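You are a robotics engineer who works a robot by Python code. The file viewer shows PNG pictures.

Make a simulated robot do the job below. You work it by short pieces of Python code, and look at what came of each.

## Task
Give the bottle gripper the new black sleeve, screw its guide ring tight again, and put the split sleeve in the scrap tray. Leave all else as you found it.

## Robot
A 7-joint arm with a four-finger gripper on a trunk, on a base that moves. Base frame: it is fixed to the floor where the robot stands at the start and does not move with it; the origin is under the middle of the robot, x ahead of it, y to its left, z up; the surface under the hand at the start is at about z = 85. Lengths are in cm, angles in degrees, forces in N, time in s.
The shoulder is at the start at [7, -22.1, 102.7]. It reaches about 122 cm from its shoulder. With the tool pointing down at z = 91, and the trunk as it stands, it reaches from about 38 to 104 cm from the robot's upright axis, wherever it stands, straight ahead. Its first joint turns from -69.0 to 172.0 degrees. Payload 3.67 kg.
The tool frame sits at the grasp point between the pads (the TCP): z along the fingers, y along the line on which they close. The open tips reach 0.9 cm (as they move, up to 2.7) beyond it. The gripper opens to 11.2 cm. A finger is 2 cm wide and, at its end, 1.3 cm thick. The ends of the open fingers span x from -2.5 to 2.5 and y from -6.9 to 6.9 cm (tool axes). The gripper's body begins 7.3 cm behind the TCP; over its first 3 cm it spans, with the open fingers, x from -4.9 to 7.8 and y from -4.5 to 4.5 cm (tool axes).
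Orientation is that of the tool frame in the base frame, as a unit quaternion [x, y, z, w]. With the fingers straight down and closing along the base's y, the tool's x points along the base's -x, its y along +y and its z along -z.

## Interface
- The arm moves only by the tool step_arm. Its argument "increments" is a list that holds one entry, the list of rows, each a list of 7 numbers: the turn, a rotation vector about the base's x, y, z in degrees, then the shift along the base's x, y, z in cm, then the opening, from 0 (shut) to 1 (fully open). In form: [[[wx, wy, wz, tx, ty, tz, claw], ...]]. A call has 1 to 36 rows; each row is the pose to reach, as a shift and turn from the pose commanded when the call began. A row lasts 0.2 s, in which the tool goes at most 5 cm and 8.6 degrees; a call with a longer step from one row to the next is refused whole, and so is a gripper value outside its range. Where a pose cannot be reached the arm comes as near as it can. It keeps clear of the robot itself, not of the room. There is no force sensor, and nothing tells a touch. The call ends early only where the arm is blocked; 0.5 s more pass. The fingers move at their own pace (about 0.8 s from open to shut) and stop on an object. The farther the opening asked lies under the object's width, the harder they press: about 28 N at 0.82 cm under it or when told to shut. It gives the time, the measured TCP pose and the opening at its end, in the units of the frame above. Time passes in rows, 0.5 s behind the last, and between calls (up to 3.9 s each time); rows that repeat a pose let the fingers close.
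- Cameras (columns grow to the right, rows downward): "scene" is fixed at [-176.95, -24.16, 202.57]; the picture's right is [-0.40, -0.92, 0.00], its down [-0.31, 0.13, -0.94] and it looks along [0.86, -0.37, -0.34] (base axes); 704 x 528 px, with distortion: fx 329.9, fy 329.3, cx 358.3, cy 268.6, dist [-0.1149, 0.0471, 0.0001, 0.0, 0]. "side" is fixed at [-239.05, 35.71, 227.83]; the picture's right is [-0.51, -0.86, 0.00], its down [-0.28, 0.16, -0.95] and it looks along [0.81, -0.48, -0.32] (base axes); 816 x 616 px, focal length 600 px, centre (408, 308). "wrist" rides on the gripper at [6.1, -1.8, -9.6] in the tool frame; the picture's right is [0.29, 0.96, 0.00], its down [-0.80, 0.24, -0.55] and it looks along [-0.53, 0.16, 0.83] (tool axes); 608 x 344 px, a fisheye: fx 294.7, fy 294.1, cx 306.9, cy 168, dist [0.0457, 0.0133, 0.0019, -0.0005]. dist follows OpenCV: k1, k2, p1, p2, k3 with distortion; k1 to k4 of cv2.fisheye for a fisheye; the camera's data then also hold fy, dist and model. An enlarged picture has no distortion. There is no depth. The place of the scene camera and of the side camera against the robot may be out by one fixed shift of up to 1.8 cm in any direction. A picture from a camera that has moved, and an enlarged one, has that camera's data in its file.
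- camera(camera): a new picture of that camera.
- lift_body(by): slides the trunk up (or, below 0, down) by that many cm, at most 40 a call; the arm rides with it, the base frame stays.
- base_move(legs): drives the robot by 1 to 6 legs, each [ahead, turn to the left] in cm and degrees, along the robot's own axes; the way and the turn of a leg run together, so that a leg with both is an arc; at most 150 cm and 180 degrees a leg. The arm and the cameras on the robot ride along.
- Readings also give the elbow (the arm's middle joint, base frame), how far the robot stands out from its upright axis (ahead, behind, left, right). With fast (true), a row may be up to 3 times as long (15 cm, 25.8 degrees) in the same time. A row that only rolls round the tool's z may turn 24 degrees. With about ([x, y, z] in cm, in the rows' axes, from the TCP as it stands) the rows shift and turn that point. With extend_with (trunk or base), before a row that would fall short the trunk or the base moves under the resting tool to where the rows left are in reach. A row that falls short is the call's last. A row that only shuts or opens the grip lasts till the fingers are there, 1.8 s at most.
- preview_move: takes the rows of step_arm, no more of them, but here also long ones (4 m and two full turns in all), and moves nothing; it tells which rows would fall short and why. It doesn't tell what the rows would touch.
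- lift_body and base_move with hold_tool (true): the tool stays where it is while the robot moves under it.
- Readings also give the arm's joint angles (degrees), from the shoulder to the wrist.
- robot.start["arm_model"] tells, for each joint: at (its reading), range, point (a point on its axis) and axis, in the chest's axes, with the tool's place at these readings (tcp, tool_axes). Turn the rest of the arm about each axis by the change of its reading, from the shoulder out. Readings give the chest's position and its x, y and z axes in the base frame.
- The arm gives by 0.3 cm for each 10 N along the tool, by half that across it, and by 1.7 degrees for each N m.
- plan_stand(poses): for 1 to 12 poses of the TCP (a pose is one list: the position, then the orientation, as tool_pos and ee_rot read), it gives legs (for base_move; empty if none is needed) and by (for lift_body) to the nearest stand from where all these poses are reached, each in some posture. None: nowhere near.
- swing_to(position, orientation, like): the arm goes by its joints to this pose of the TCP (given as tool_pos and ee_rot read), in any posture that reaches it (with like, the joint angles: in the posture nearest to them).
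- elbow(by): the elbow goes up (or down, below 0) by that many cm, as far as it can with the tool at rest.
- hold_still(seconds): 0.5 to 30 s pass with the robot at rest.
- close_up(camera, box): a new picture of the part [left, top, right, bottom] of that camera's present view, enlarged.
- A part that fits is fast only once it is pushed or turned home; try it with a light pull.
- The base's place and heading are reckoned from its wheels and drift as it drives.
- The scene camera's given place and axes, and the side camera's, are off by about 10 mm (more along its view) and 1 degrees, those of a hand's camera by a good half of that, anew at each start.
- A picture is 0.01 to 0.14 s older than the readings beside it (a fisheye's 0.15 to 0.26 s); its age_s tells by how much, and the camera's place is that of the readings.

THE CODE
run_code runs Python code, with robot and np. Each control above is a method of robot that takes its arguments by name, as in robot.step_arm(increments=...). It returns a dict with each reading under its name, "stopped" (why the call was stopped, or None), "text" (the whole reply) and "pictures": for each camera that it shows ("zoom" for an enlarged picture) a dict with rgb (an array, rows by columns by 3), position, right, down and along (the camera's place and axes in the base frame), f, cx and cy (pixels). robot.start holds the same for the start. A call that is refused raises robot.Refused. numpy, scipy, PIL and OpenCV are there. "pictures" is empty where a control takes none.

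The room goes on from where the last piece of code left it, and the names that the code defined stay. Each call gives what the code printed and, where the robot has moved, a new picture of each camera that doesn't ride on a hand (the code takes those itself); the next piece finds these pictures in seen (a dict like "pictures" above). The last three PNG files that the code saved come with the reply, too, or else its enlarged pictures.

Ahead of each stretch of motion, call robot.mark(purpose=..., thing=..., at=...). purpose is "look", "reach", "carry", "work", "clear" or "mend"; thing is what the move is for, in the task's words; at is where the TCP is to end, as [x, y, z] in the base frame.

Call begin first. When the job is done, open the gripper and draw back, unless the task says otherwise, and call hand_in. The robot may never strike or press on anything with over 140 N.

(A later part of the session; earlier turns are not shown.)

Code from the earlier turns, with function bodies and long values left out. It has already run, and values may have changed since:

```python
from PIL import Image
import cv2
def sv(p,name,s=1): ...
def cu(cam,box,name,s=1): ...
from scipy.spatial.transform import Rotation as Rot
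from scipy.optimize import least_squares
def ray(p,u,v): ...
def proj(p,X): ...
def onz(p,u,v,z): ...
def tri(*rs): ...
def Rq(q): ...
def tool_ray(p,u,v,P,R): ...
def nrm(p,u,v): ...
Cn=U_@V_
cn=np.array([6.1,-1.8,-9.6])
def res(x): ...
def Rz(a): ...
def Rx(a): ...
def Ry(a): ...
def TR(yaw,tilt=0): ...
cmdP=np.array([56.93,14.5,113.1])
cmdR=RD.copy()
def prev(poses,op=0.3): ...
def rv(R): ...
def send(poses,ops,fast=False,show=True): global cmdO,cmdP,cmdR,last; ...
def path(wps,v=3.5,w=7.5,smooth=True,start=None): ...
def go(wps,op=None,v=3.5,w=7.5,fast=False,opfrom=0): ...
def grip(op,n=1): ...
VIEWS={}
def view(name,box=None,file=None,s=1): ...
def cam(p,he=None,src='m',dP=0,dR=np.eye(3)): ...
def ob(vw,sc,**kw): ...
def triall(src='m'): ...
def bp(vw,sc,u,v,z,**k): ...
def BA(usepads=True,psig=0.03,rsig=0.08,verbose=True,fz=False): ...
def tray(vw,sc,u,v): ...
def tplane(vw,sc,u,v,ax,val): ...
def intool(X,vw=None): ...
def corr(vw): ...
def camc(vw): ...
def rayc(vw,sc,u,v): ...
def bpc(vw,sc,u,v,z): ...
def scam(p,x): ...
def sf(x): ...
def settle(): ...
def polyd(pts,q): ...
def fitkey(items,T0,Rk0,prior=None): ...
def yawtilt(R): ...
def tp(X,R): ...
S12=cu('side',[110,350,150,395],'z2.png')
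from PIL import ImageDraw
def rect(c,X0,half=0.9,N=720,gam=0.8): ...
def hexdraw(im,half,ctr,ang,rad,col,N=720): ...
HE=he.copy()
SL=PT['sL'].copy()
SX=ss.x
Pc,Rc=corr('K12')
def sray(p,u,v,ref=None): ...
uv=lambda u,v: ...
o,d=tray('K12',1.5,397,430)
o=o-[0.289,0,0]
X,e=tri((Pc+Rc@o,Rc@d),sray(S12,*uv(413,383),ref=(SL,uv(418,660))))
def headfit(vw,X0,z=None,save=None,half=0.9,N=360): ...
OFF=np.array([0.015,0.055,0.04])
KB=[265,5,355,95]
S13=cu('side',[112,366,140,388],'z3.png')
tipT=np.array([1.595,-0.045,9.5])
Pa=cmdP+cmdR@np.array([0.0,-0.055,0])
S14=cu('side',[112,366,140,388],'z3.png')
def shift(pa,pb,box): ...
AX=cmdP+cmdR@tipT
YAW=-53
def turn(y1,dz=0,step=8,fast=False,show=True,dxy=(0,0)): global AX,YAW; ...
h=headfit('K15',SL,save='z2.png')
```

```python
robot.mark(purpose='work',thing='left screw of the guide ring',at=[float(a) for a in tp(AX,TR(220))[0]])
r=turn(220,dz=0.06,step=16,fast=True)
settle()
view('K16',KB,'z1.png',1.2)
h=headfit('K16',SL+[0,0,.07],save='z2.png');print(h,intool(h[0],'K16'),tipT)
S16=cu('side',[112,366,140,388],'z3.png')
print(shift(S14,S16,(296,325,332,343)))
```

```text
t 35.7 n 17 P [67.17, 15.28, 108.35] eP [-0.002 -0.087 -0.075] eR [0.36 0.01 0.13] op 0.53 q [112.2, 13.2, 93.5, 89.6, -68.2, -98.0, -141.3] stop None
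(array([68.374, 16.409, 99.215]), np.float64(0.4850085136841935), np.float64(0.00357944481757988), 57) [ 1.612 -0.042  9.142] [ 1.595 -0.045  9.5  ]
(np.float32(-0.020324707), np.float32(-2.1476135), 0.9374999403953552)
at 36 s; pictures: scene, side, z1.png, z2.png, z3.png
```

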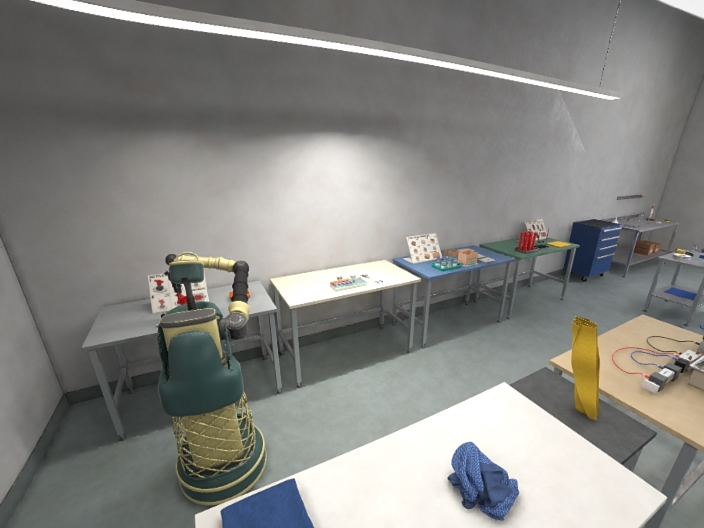

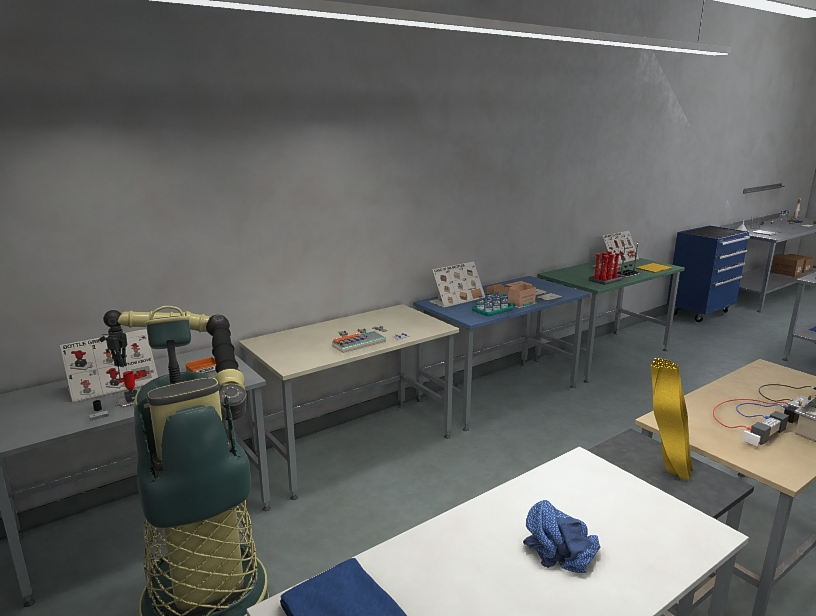

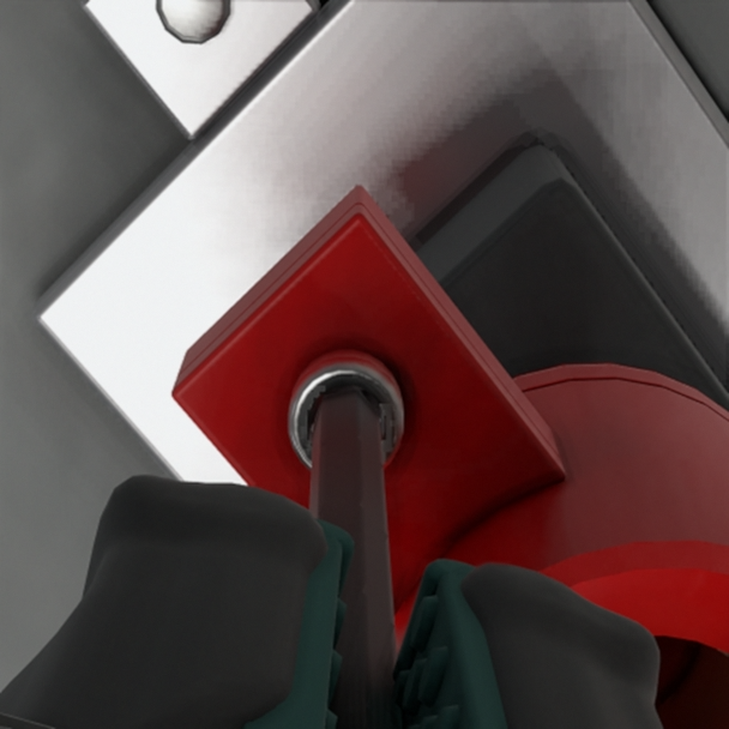

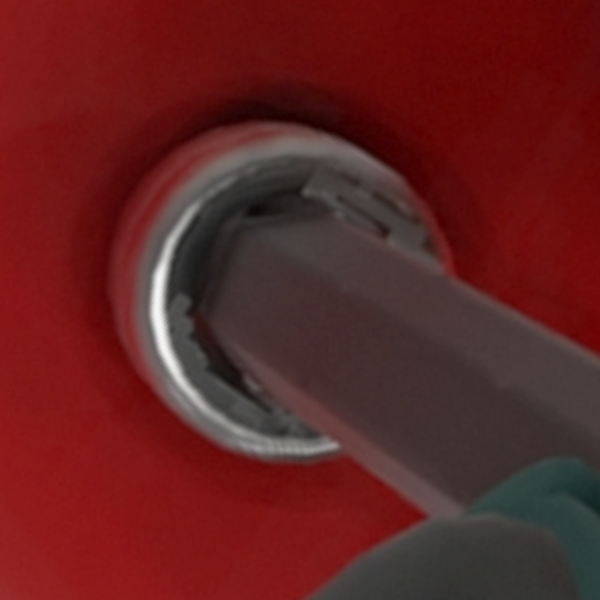

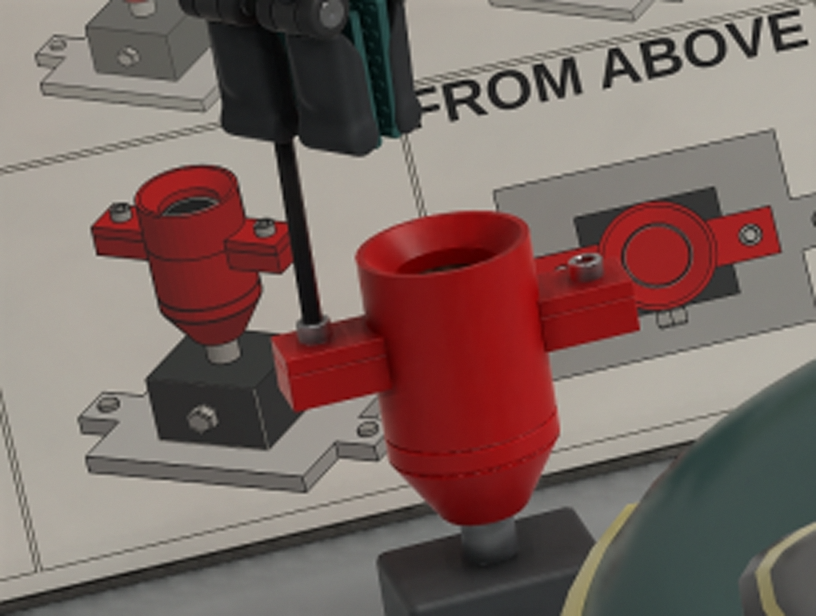

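```python
def ease(L):
    a=min(1.,L);n=int(np.ceil(L+a));ts=np.arange(1,n+1)/n*(L+a)
    return np.clip(np.where(ts<a,ts**2/(2*a),np.where(ts>L,L-(L+a-ts)**2/(2*a),ts-a/2))/L,0,1)
def windback(y1,up=0.75,hover=0.55,step=24):
    "key out of the socket, turn back, hover just over it; AX stays the seated tip"
    global YAW
    ps=[tp(AX+[0,0,up*.6],TR(YAW)),tp(AX+[0,0,up],TR(YAW))]
    ps+=[tp(AX+[0,0,up],TR(YAW+(y1-YAW)*f)) for f in ease(abs(y1-YAW)/step)]
    ps+=[tp(AX+[0,0,hover],TR(y1))]
    r=send(ps,[0]*len(ps),True);YAW=y1;return r
def hoverlook(S,nm,files=True):
    settle();view(nm,KB,'z1.png' if files else None,1.2)
    h=headfit(nm,S,save='z2.png' if files else None);t=intool(h[0],nm)
    # offset along the camera's ray, taken at the planned gap
    o=cn+HE[:3];zz=tipT[2]+(cmdP+cmdR@tipT)[2]-OFFZ-S[2];t2=o+(t-o)*(zz-o[2])/(t[2]-o[2])
    print('head',h[0],'r %.3f res %.4f'%h[1:3],'off',(t2-tipT).round(3),'raw',(t-tipT).round(3));return (t2-tipT)*[1,1,0]
OFFZ=0.0
robot.mark(purpose='work',thing='left screw of the guide ring',at=[float(a) for a in tp(AX,TR(-80))[0]])
r=windback(-81)
SLn=SL+[0,0,0.075]
e=hoverlook(SLn,'K17')
S17=cu('side',[112,366,140,388],'z3.png')
```

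```text
t 39.5 n 17 P [68.63, 14.73, 108.96] eP [-0.029 -0.128 -0.015] eR [ 0.16  0.01 -0.08] op 0.53 q [148.5, -2.0, 42.8, 87.6, -21.0, -68.4, 128.0] stop None
head [68.402 16.305 99.22 ] r 0.482 res 0.0032 off [-0.033  0.062  0.255] raw [-0.031  0.062  0.244]
at 40 s; pictures: scene, side, z1.png, z2.png, z3.png
```

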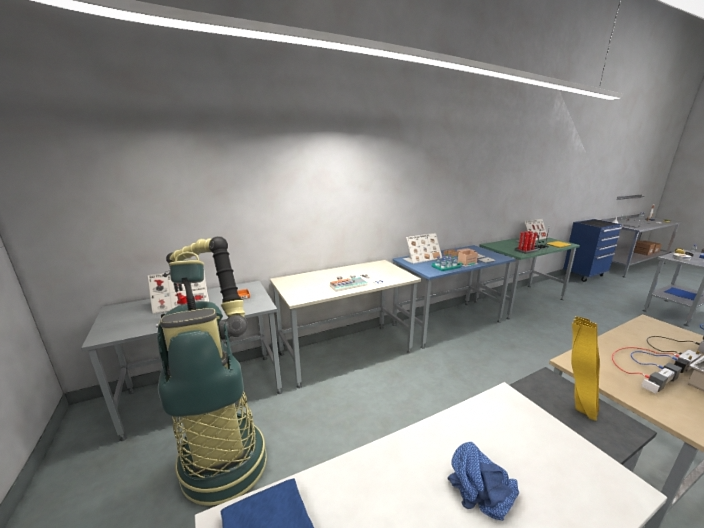

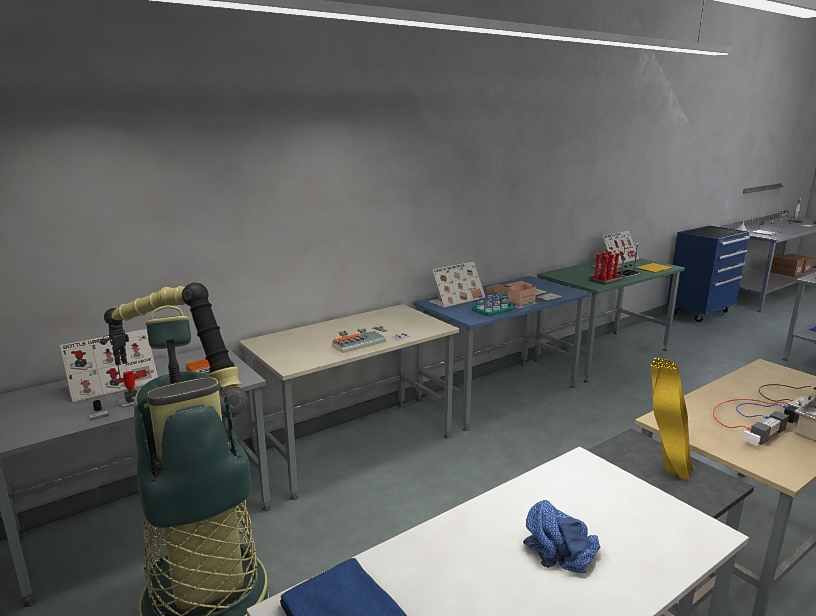

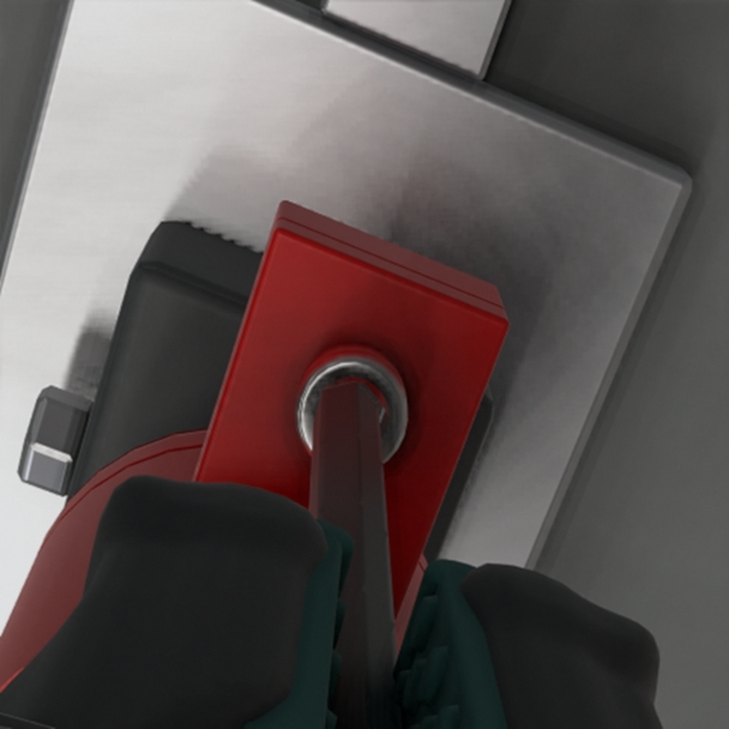

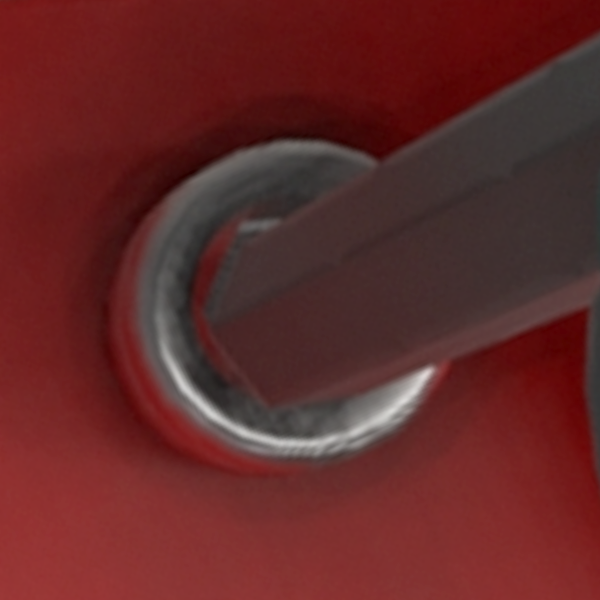

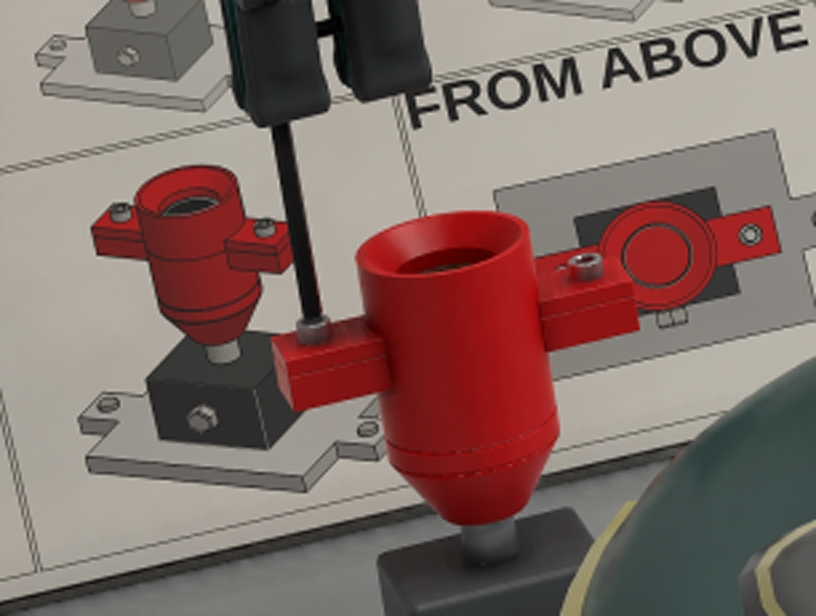

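```python
def stroke(e,y1,dz,step=16,keep=0.5,extra=0.0):
    "seat the key (corrected by e, tool frame) and turn to y1"
    global YAW,AX
    ew=cmdR@e;tip=cmdP+cmdR@tipT;A0=np.array([tip[0]+ew[0],tip[1]+ew[1],AX[2]-extra]);A1=AX+(A0-AX)*keep*np.array([1,1,0])+[0,0,dz]
    ps=[tp([A0[0],A0[1],tip[2]-0.08],TR(YAW)),tp(A0+[0,0,.2],TR(YAW)),tp(A0,TR(YAW))]
    ps+=[tp(A0+(A1-A0)*f,TR(YAW+(y1-YAW)*f)) for f in ease(abs(y1-YAW)/step)]
    r=send(ps,[0]*len(ps),True);YAW=y1;AX=A1;return r
SB=[112,366,140,388]
def rise(ref,box,name='z3.png'):
    p=robot.close_up(camera='side',box=SB)['pictures']['zoom']
    if name: sv(p,name)
    s_=shift(ref,p,box);print('head rise cm %.3f dx %.2f q %.2f'%(-s_[1]/29.24,s_[0],s_[2]));return -s_[1]/29.24,p
robot.mark(purpose='work',thing='left screw of the guide ring',at=[float(a) for a in tp(AX,TR(220))[0]])
r=stroke(e,220,0.083)
settle();view('K18',KB,'z1.png',1.2)
hL,S18=rise(S14,(296,325,332,341))
```

```text
t 44.5 n 23 P [67.34, 15.22, 108.53] eP [ 0.134 -0.135  0.022] eR [ 0.36  0.01 -0.01] op 0.53 q [112.5, 13.2, 93.3, 89.5, -68.0, -97.9, -141.4] stop None
head rise cm 0.145 dx -0.81 q 0.86
at 44 s; pictures: scene, side, z1.png, z3.png
```

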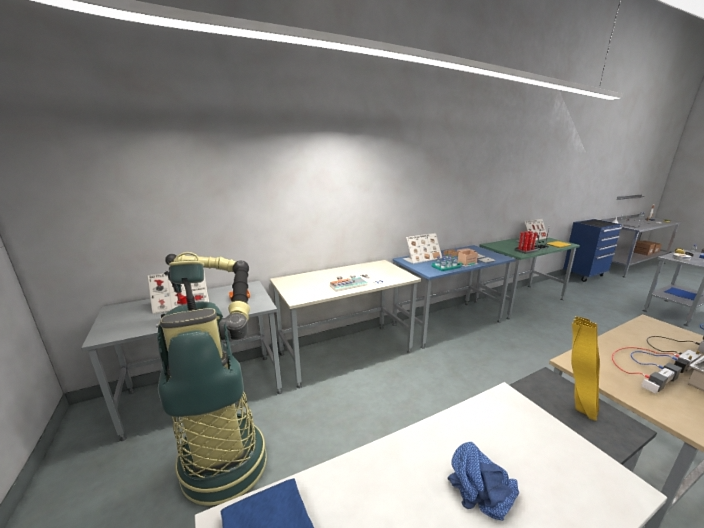

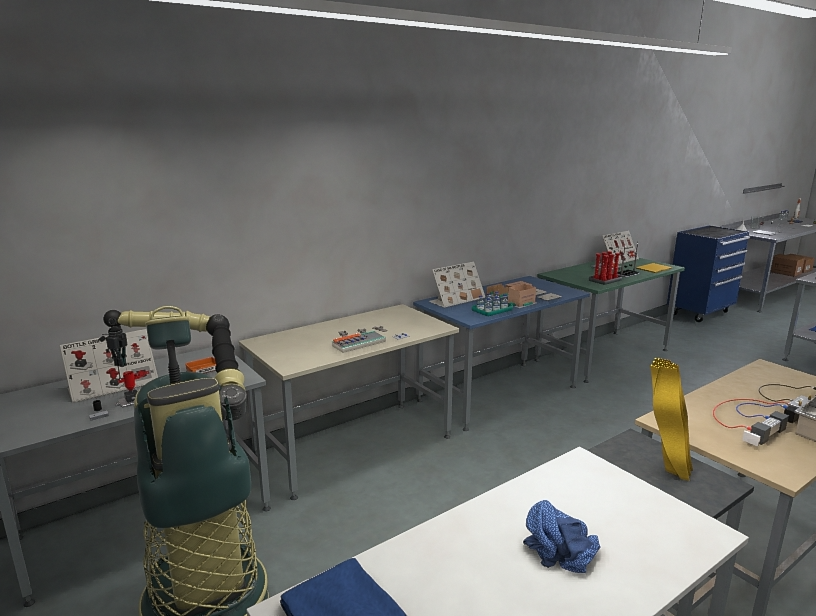

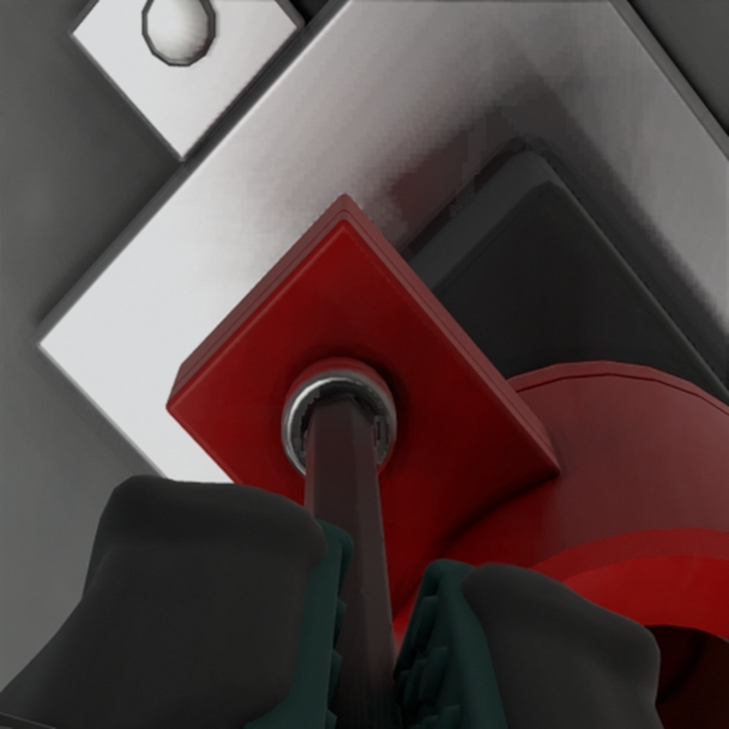

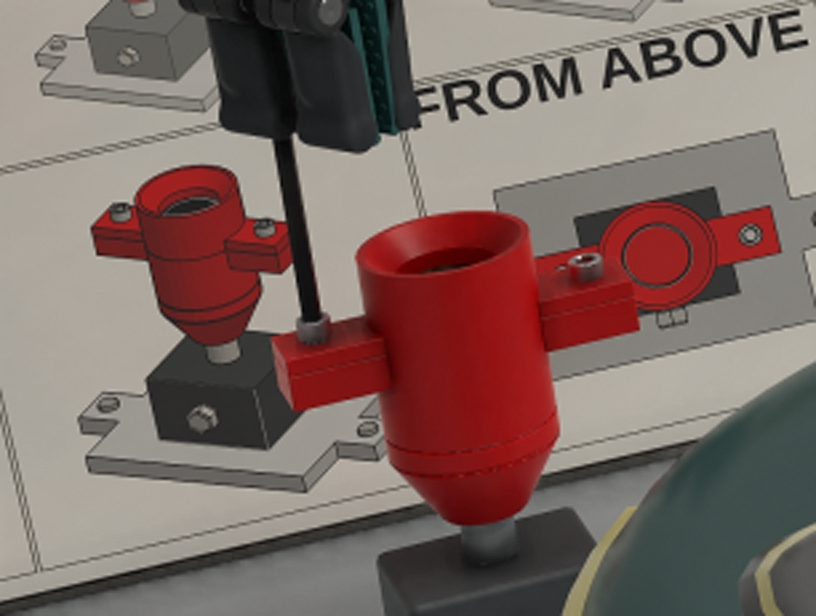

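```python
def tproj(vw,Xt):
    p=VIEWS[vw];Cc=Cn@Rot.from_rotvec(np.radians(HE[3:6])).as_matrix();d=Cc.T@(np.array(Xt)-cn-HE[:3]);return np.array([p['cx']+p['f']*d[0]/d[2],p['cy']+p['f']*d[1]/d[2]])
def trect(vw,half=0.9,N=720,gam=0.7,mark=True):
    "view of the plane through the key's tip, in tool axes: up = +x, right = +y"
    p=VIEWS[vw];g=(np.arange(N)+.5)/N*2*half-half;Y,X=np.meshgrid(tipT[1]+g,tipT[0]-g)
    Cc=Cn@Rot.from_rotvec(np.radians(HE[3:6])).as_matrix();d=(np.stack([X,Y,np.full_like(X,tipT[2])],-1)-cn-HE[:3])@Cc
    im=cv2.remap(p['rgb'],(p['cx']+p['f']*d[...,0]/d[...,2]).astype('f4'),(p['cy']+p['f']*d[...,1]/d[...,2]).astype('f4'),cv2.INTER_CUBIC)
    im=Image.fromarray((255*(im/255.)**gam).astype('u1'));dr=ImageDraw.Draw(im)
    if mark:
        for a in (-120,-60,0,60,120):
            u=N/2+0.289*np.sin(np.radians(a))/half*N/2;v=N/2-0.289*np.cos(np.radians(a))/half*N/2;dr.ellipse([u-2,v-2,u+2,v+2],fill=(0,255,0))
    return im
def hoverlook(S,nm,file='z1.png'):
    settle();view(nm,KB)
    h=headfit(nm,S);t=intool(h[0],nm)
    o=cn+HE[:3];zz=tipT[2]+(cmdP+cmdR@tipT)[2]-OFFZ-S[2];t2=o+(t-o)*(zz-o[2])/(t[2]-o[2])
    print('head',h[0],'r %.3f res %.4f'%h[1:3],'off',(t2-tipT).round(3),'raw',(t-tipT).round(3))
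    if file: trect(nm).save(file)
    return (t2-tipT)*[1,1,0]
AX[:2]=[68.375,16.41]
robot.mark(purpose='work',thing='left screw of the guide ring',at=[float(a) for a in tp(AX,TR(-80))[0]])
r=windback(-81)
e=hoverlook(SL+[0,0,0.155],'K19')
trect('K17').save('z2.png')
```

```text
t 48.4 n 17 P [68.72, 14.79, 109.04] eP [ 0.051 -0.052 -0.018] eR [ 0.01 -0.16  0.08] op 0.53 q [148.3, -1.7, 43.3, 87.6, -21.6, -68.5, 128.4] stop None
head [68.417 16.432 99.3  ] r 0.485 res 0.0020 off [ 0.073 -0.021  0.258] raw [ 0.077 -0.022  0.239]
at 48 s; pictures: scene, side, z1.png, z2.png
```

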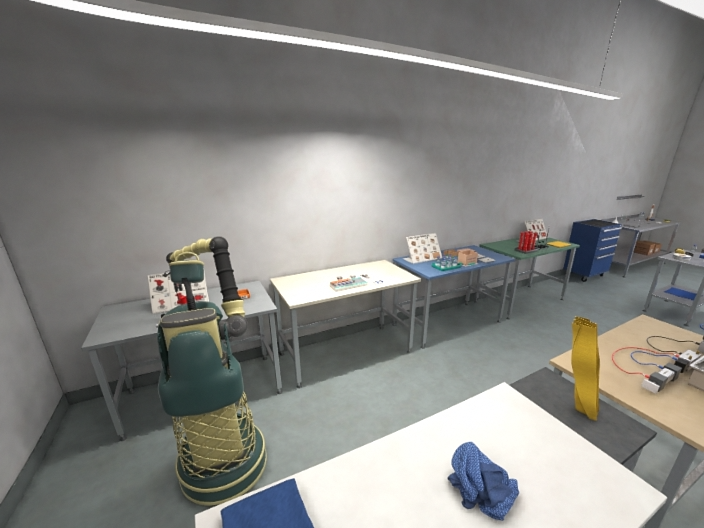

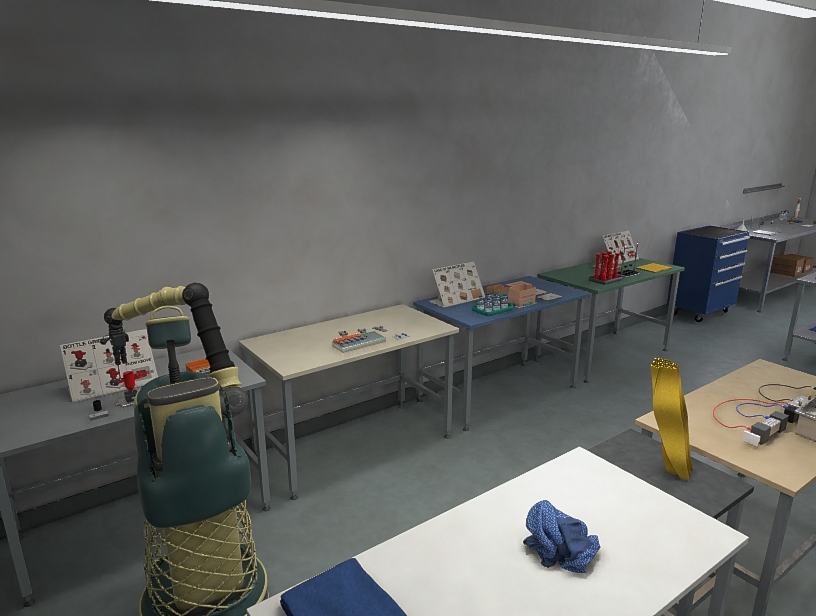

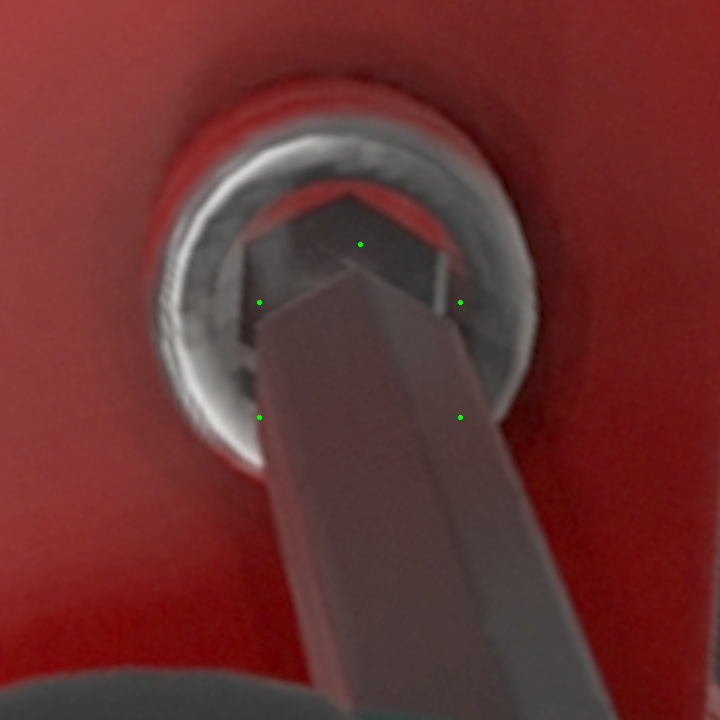

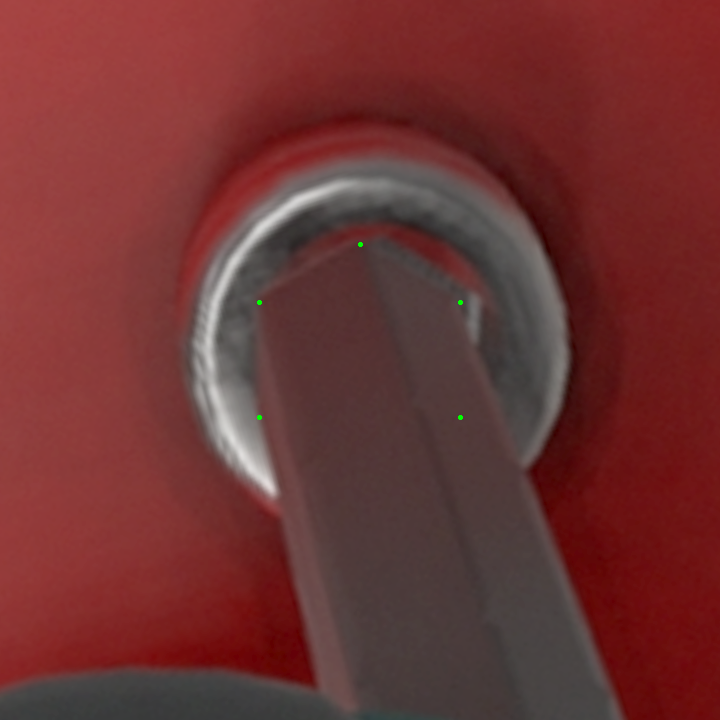

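```python
def retip(u,v):
    "new place of the tip's front corner in the last trect picture; returns the change"
    global tipT
    d=np.array([(244.4-v)/400,(u-360)/400,0]);tipT=tipT+d;return d
e=e-retip(356,267);print(e,tipT)
robot.mark(purpose='work',thing='left screw of the guide ring',at=[float(a) for a in tp(AX,TR(220))[0]])
r=stroke(e,220,0.083,keep=0.3)
settle();view('K20',KB);trect('K20').save('z2.png')
hL,S20=rise(S14,(296,325,332,341))
```

```text
[ 0.129 -0.011  0.   ] [ 1.538 -0.055  9.5  ]
t 53.6 n 23 P [67.21, 15.41, 108.65] eP [-0.012  0.01   0.059] eR [ 0.23 -0.28  0.13] op 0.53 q [112.0, 13.1, 93.8, 89.6, -68.7, -98.3, -141.3] stop None
head rise cm 0.228 dx -1.05 q 0.79
at 54 s; pictures: scene, side, z2.png, z3.png
```

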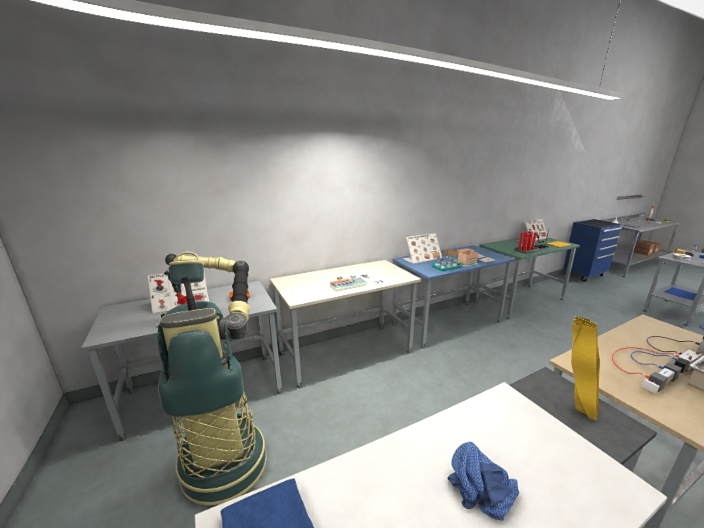

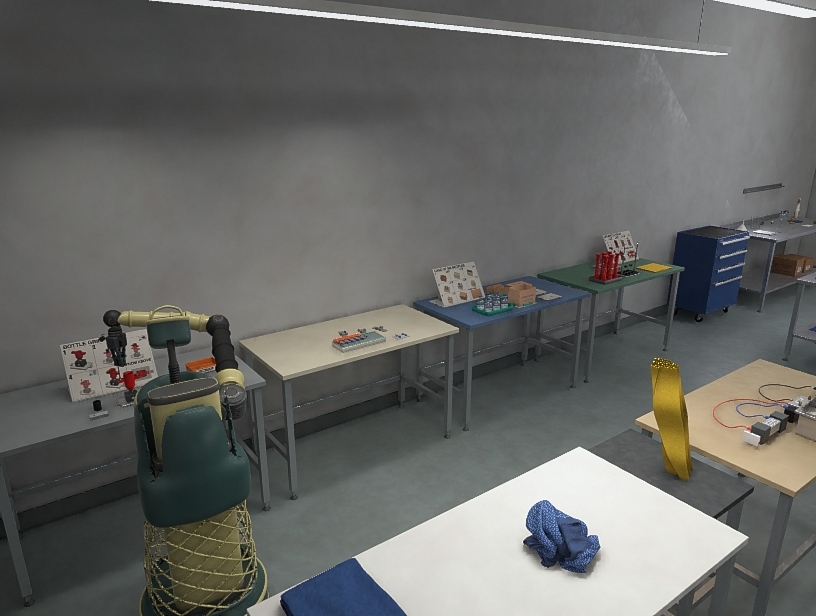

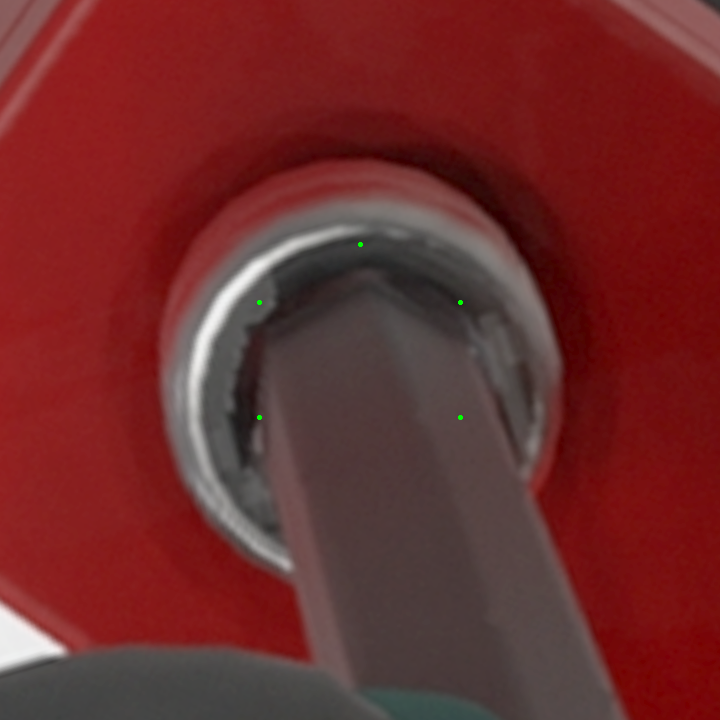

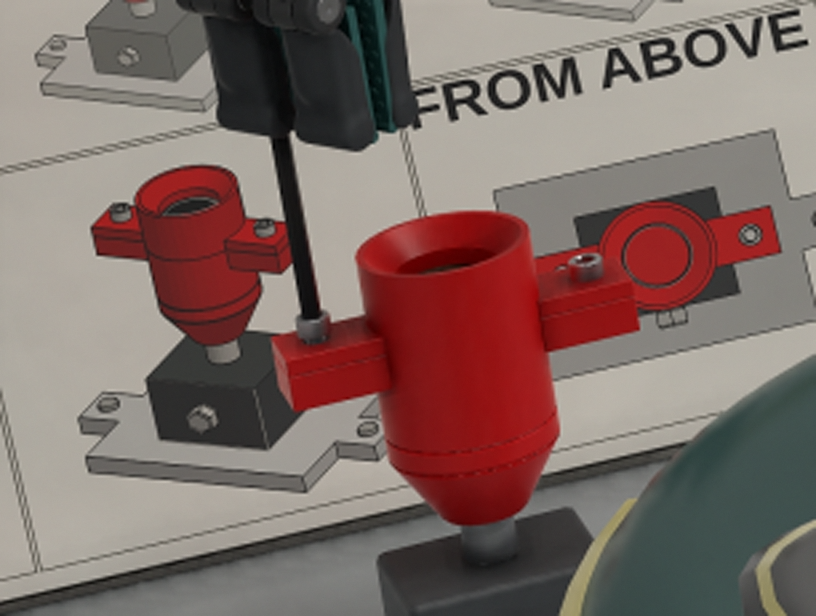

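```python
robot.mark(purpose='work',thing='left screw of the guide ring',at=[float(a) for a in tp(AX,TR(-80))[0]])
r=windback(-81)
e=hoverlook(SL+[0,0,0.24],'K21');print(AX)
```

```text
t 57.4 n 17 P [68.65, 14.96, 109.15] eP [-0.01   0.04   0.009] eR [ 0.09 -0.07  0.01] op 0.53 q [148.4, -1.7, 43.3, 87.5, -21.4, -68.7, 128.3] stop None
head [68.432 16.51  99.385] r 0.486 res 0.0028 off [0.016 0.067 0.256] raw [0.014 0.068 0.267]
[68.365 16.431 99.091]
at 57 s; pictures: scene, side, z1.png
```

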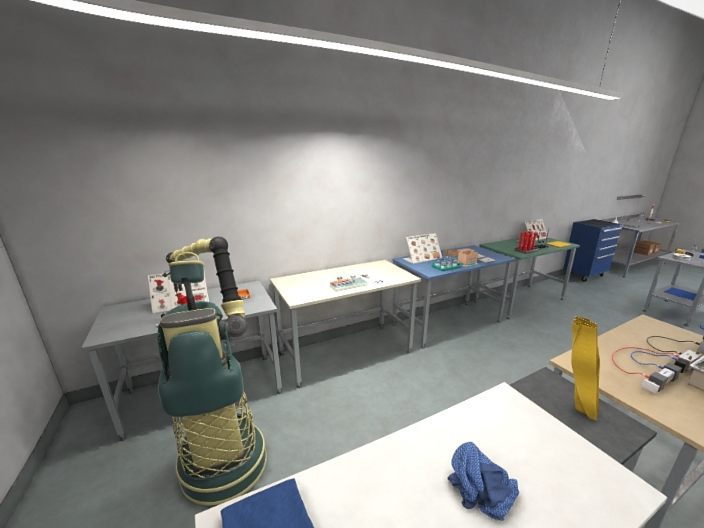

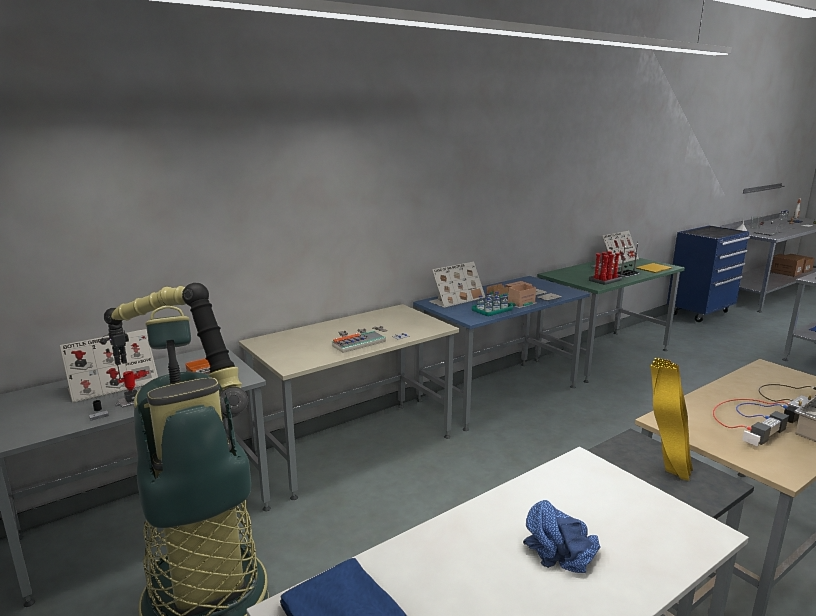

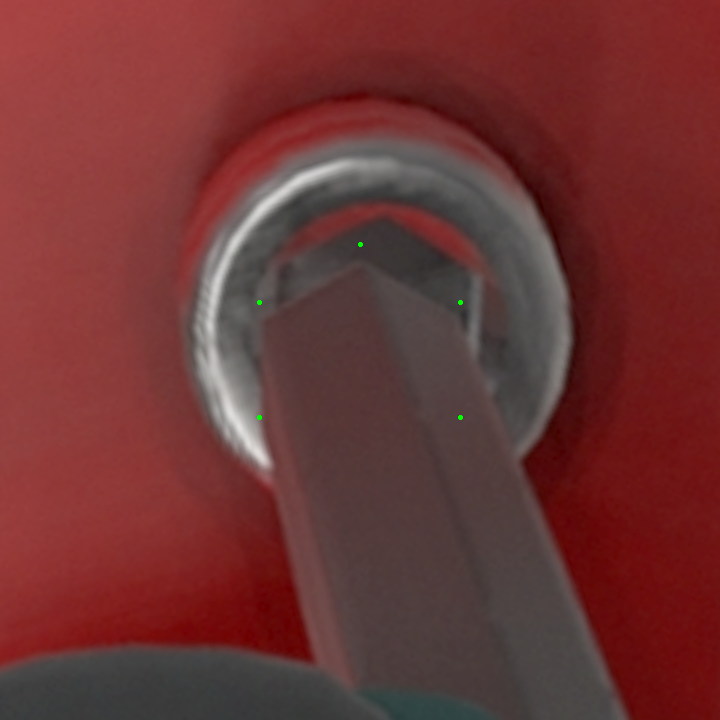

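```python
S21=robot.close_up(camera='side',box=SB)['pictures']['zoom']
print('finger',shift(S17,S21,(340,30,430,95)))
a=np.hstack([S17['rgb'][0:360,210:450],S21['rgb'][0:360,210:450]]);Image.fromarray(a).resize((1200,900),Image.BICUBIC).save('z1.png')
view('W21',[215,20,385,220])
a=np.hstack([VIEWS['W15']['rgb'][150:600,200:420],VIEWS['W21']['rgb'][150:600,200:420]]);a=(255*(a/255.)**.55).astype('u1');Image.fromarray(a).resize((880,900),Image.BICUBIC).save('z2.png')
```

```text
finger (np.float32(-5.480774), np.float32(-7.6101894), 0.9170666337013245)
at 57 s; pictures: z1.png, z2.png
```

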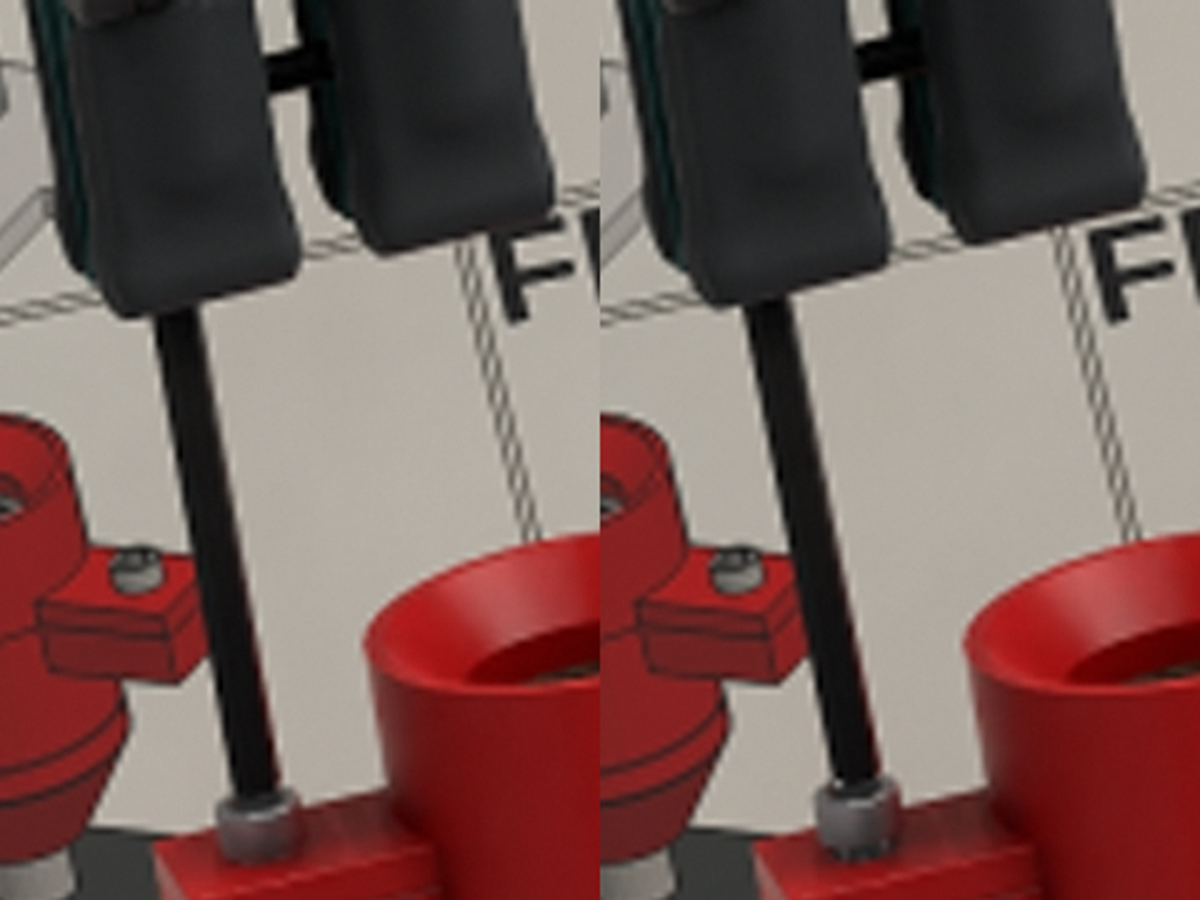

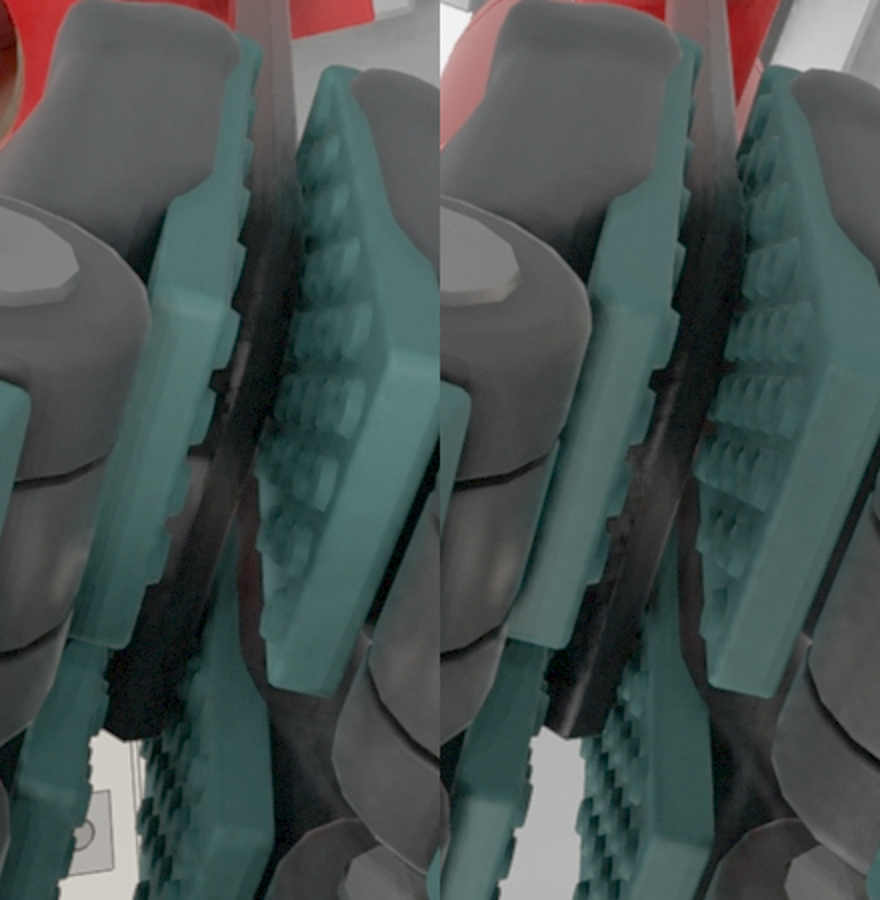

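```python
e=e-retip(363,263);print(e,tipT)
robot.mark(purpose='work',thing='left screw of the guide ring',at=[float(a) for a in tp(AX,TR(220))[0]])
r=stroke(e,220,0.083,keep=0.3)
settle();view('K22',KB);trect('K22').save('z2.png')
hL,S22=rise(S20,(296,318,332,335))
```

```text
[0.063 0.059 0.   ] [ 1.492 -0.048  9.5  ]
t 62.3 n 23 P [67.4, 15.33, 108.72] eP [ 0.128 -0.113  0.046] eR [-0.07 -0.15 -0.01] op 0.53 q [112.4, 12.9, 93.6, 89.2, -68.3, -98.5, -141.4] stop None
head rise cm 0.083 dx -0.50 q 0.90
at 62 s; pictures: scene, side, z2.png, z3.png
```

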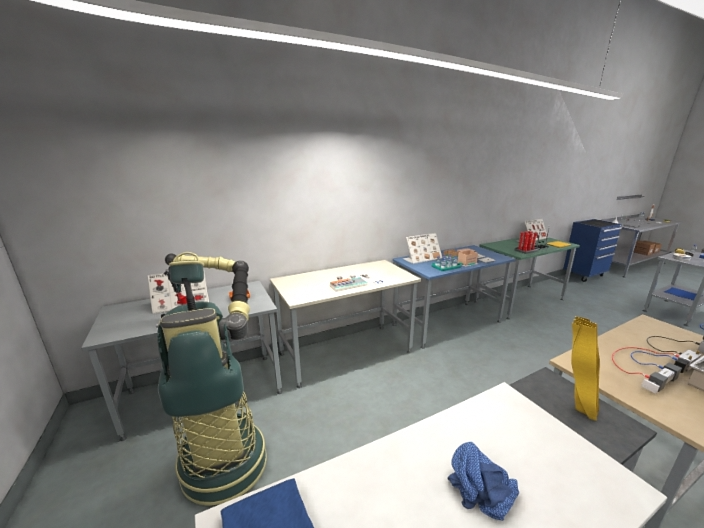

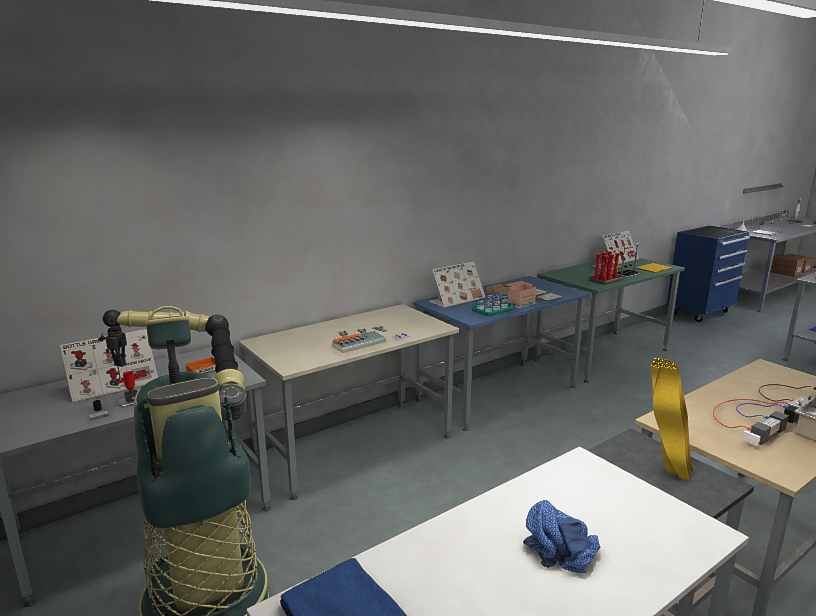

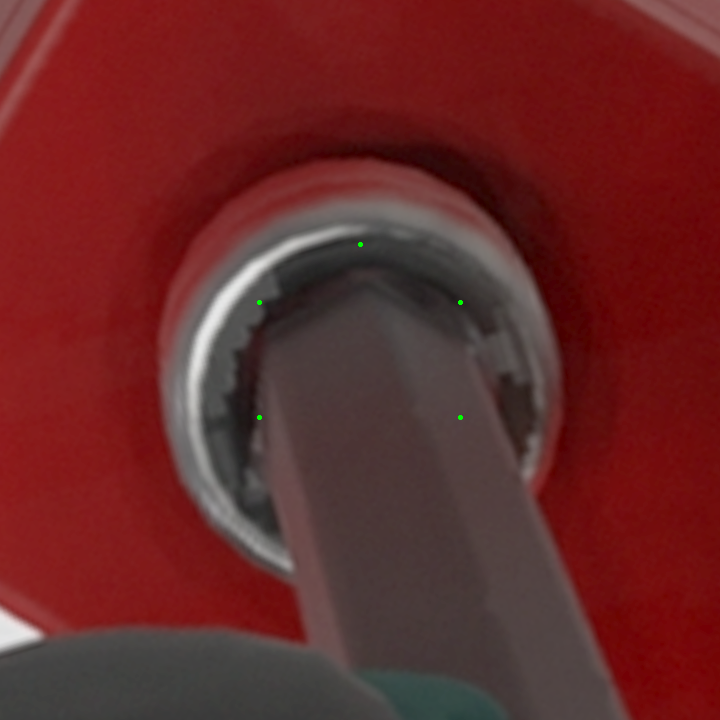

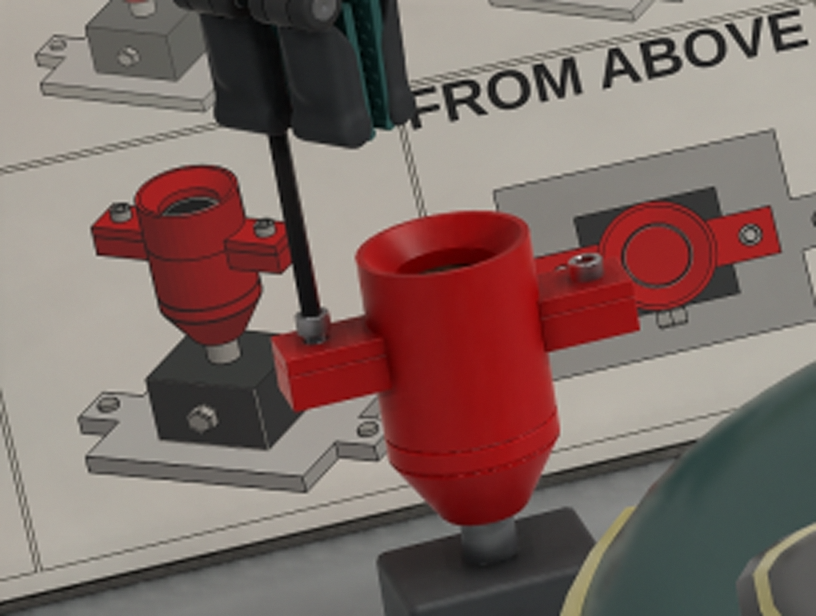

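```python
def stroke(e,y1,dz,step=16,keep=0.3,extra=0.0,bias=0.08):
    global YAW,AX
    ew=cmdR@e;tip=cmdP+cmdR@tipT;A0=np.array([tip[0]+ew[0],tip[1]+ew[1],AX[2]-extra]);A1=AX+(A0-AX)*keep*np.array([1,1,0])+[0,0,dz]
    ps=[tp([A0[0],A0[1],tip[2]-0.08],TR(YAW)),tp(A0+[0,0,.2],TR(YAW)),tp(A0,TR(YAW))]
    fs=ease(abs(y1-YAW)/step)
    for i,f in enumerate(fs):
        R=TR(YAW+(y1-YAW)*f);b=bias*min(1,i/2,(len(fs)-1-i)/2)   # the quick turn cuts its circle a little: widen it
        ps.append(tp(A0+(A1-A0)*f-R[:,0]*b,R))
    r=send(ps,[0]*len(ps),True);YAW=y1;AX=A1;return r
robot.mark(purpose='work',thing='left screw of the guide ring',at=[float(a) for a in tp(AX,TR(-80))[0]])
r=windback(-81)
e=hoverlook(SL+[0,0,0.32],'K23');print(AX)
```

```text
t 66.1 n 17 P [68.76, 14.96, 109.13] eP [ 0.095 -0.012 -0.094] eR [0.06 0.25 0.01] op 0.53 q [148.0, -1.6, 43.7, 87.2, -21.9, -69.2, 128.7] stop None
head [68.509 16.487 99.465] r 0.481 res 0.0027 off [0.019 0.084 0.259] raw [0.039 0.078 0.167]
[68.384 16.439 99.174]
at 66 s; pictures: scene, side, z1.png
```

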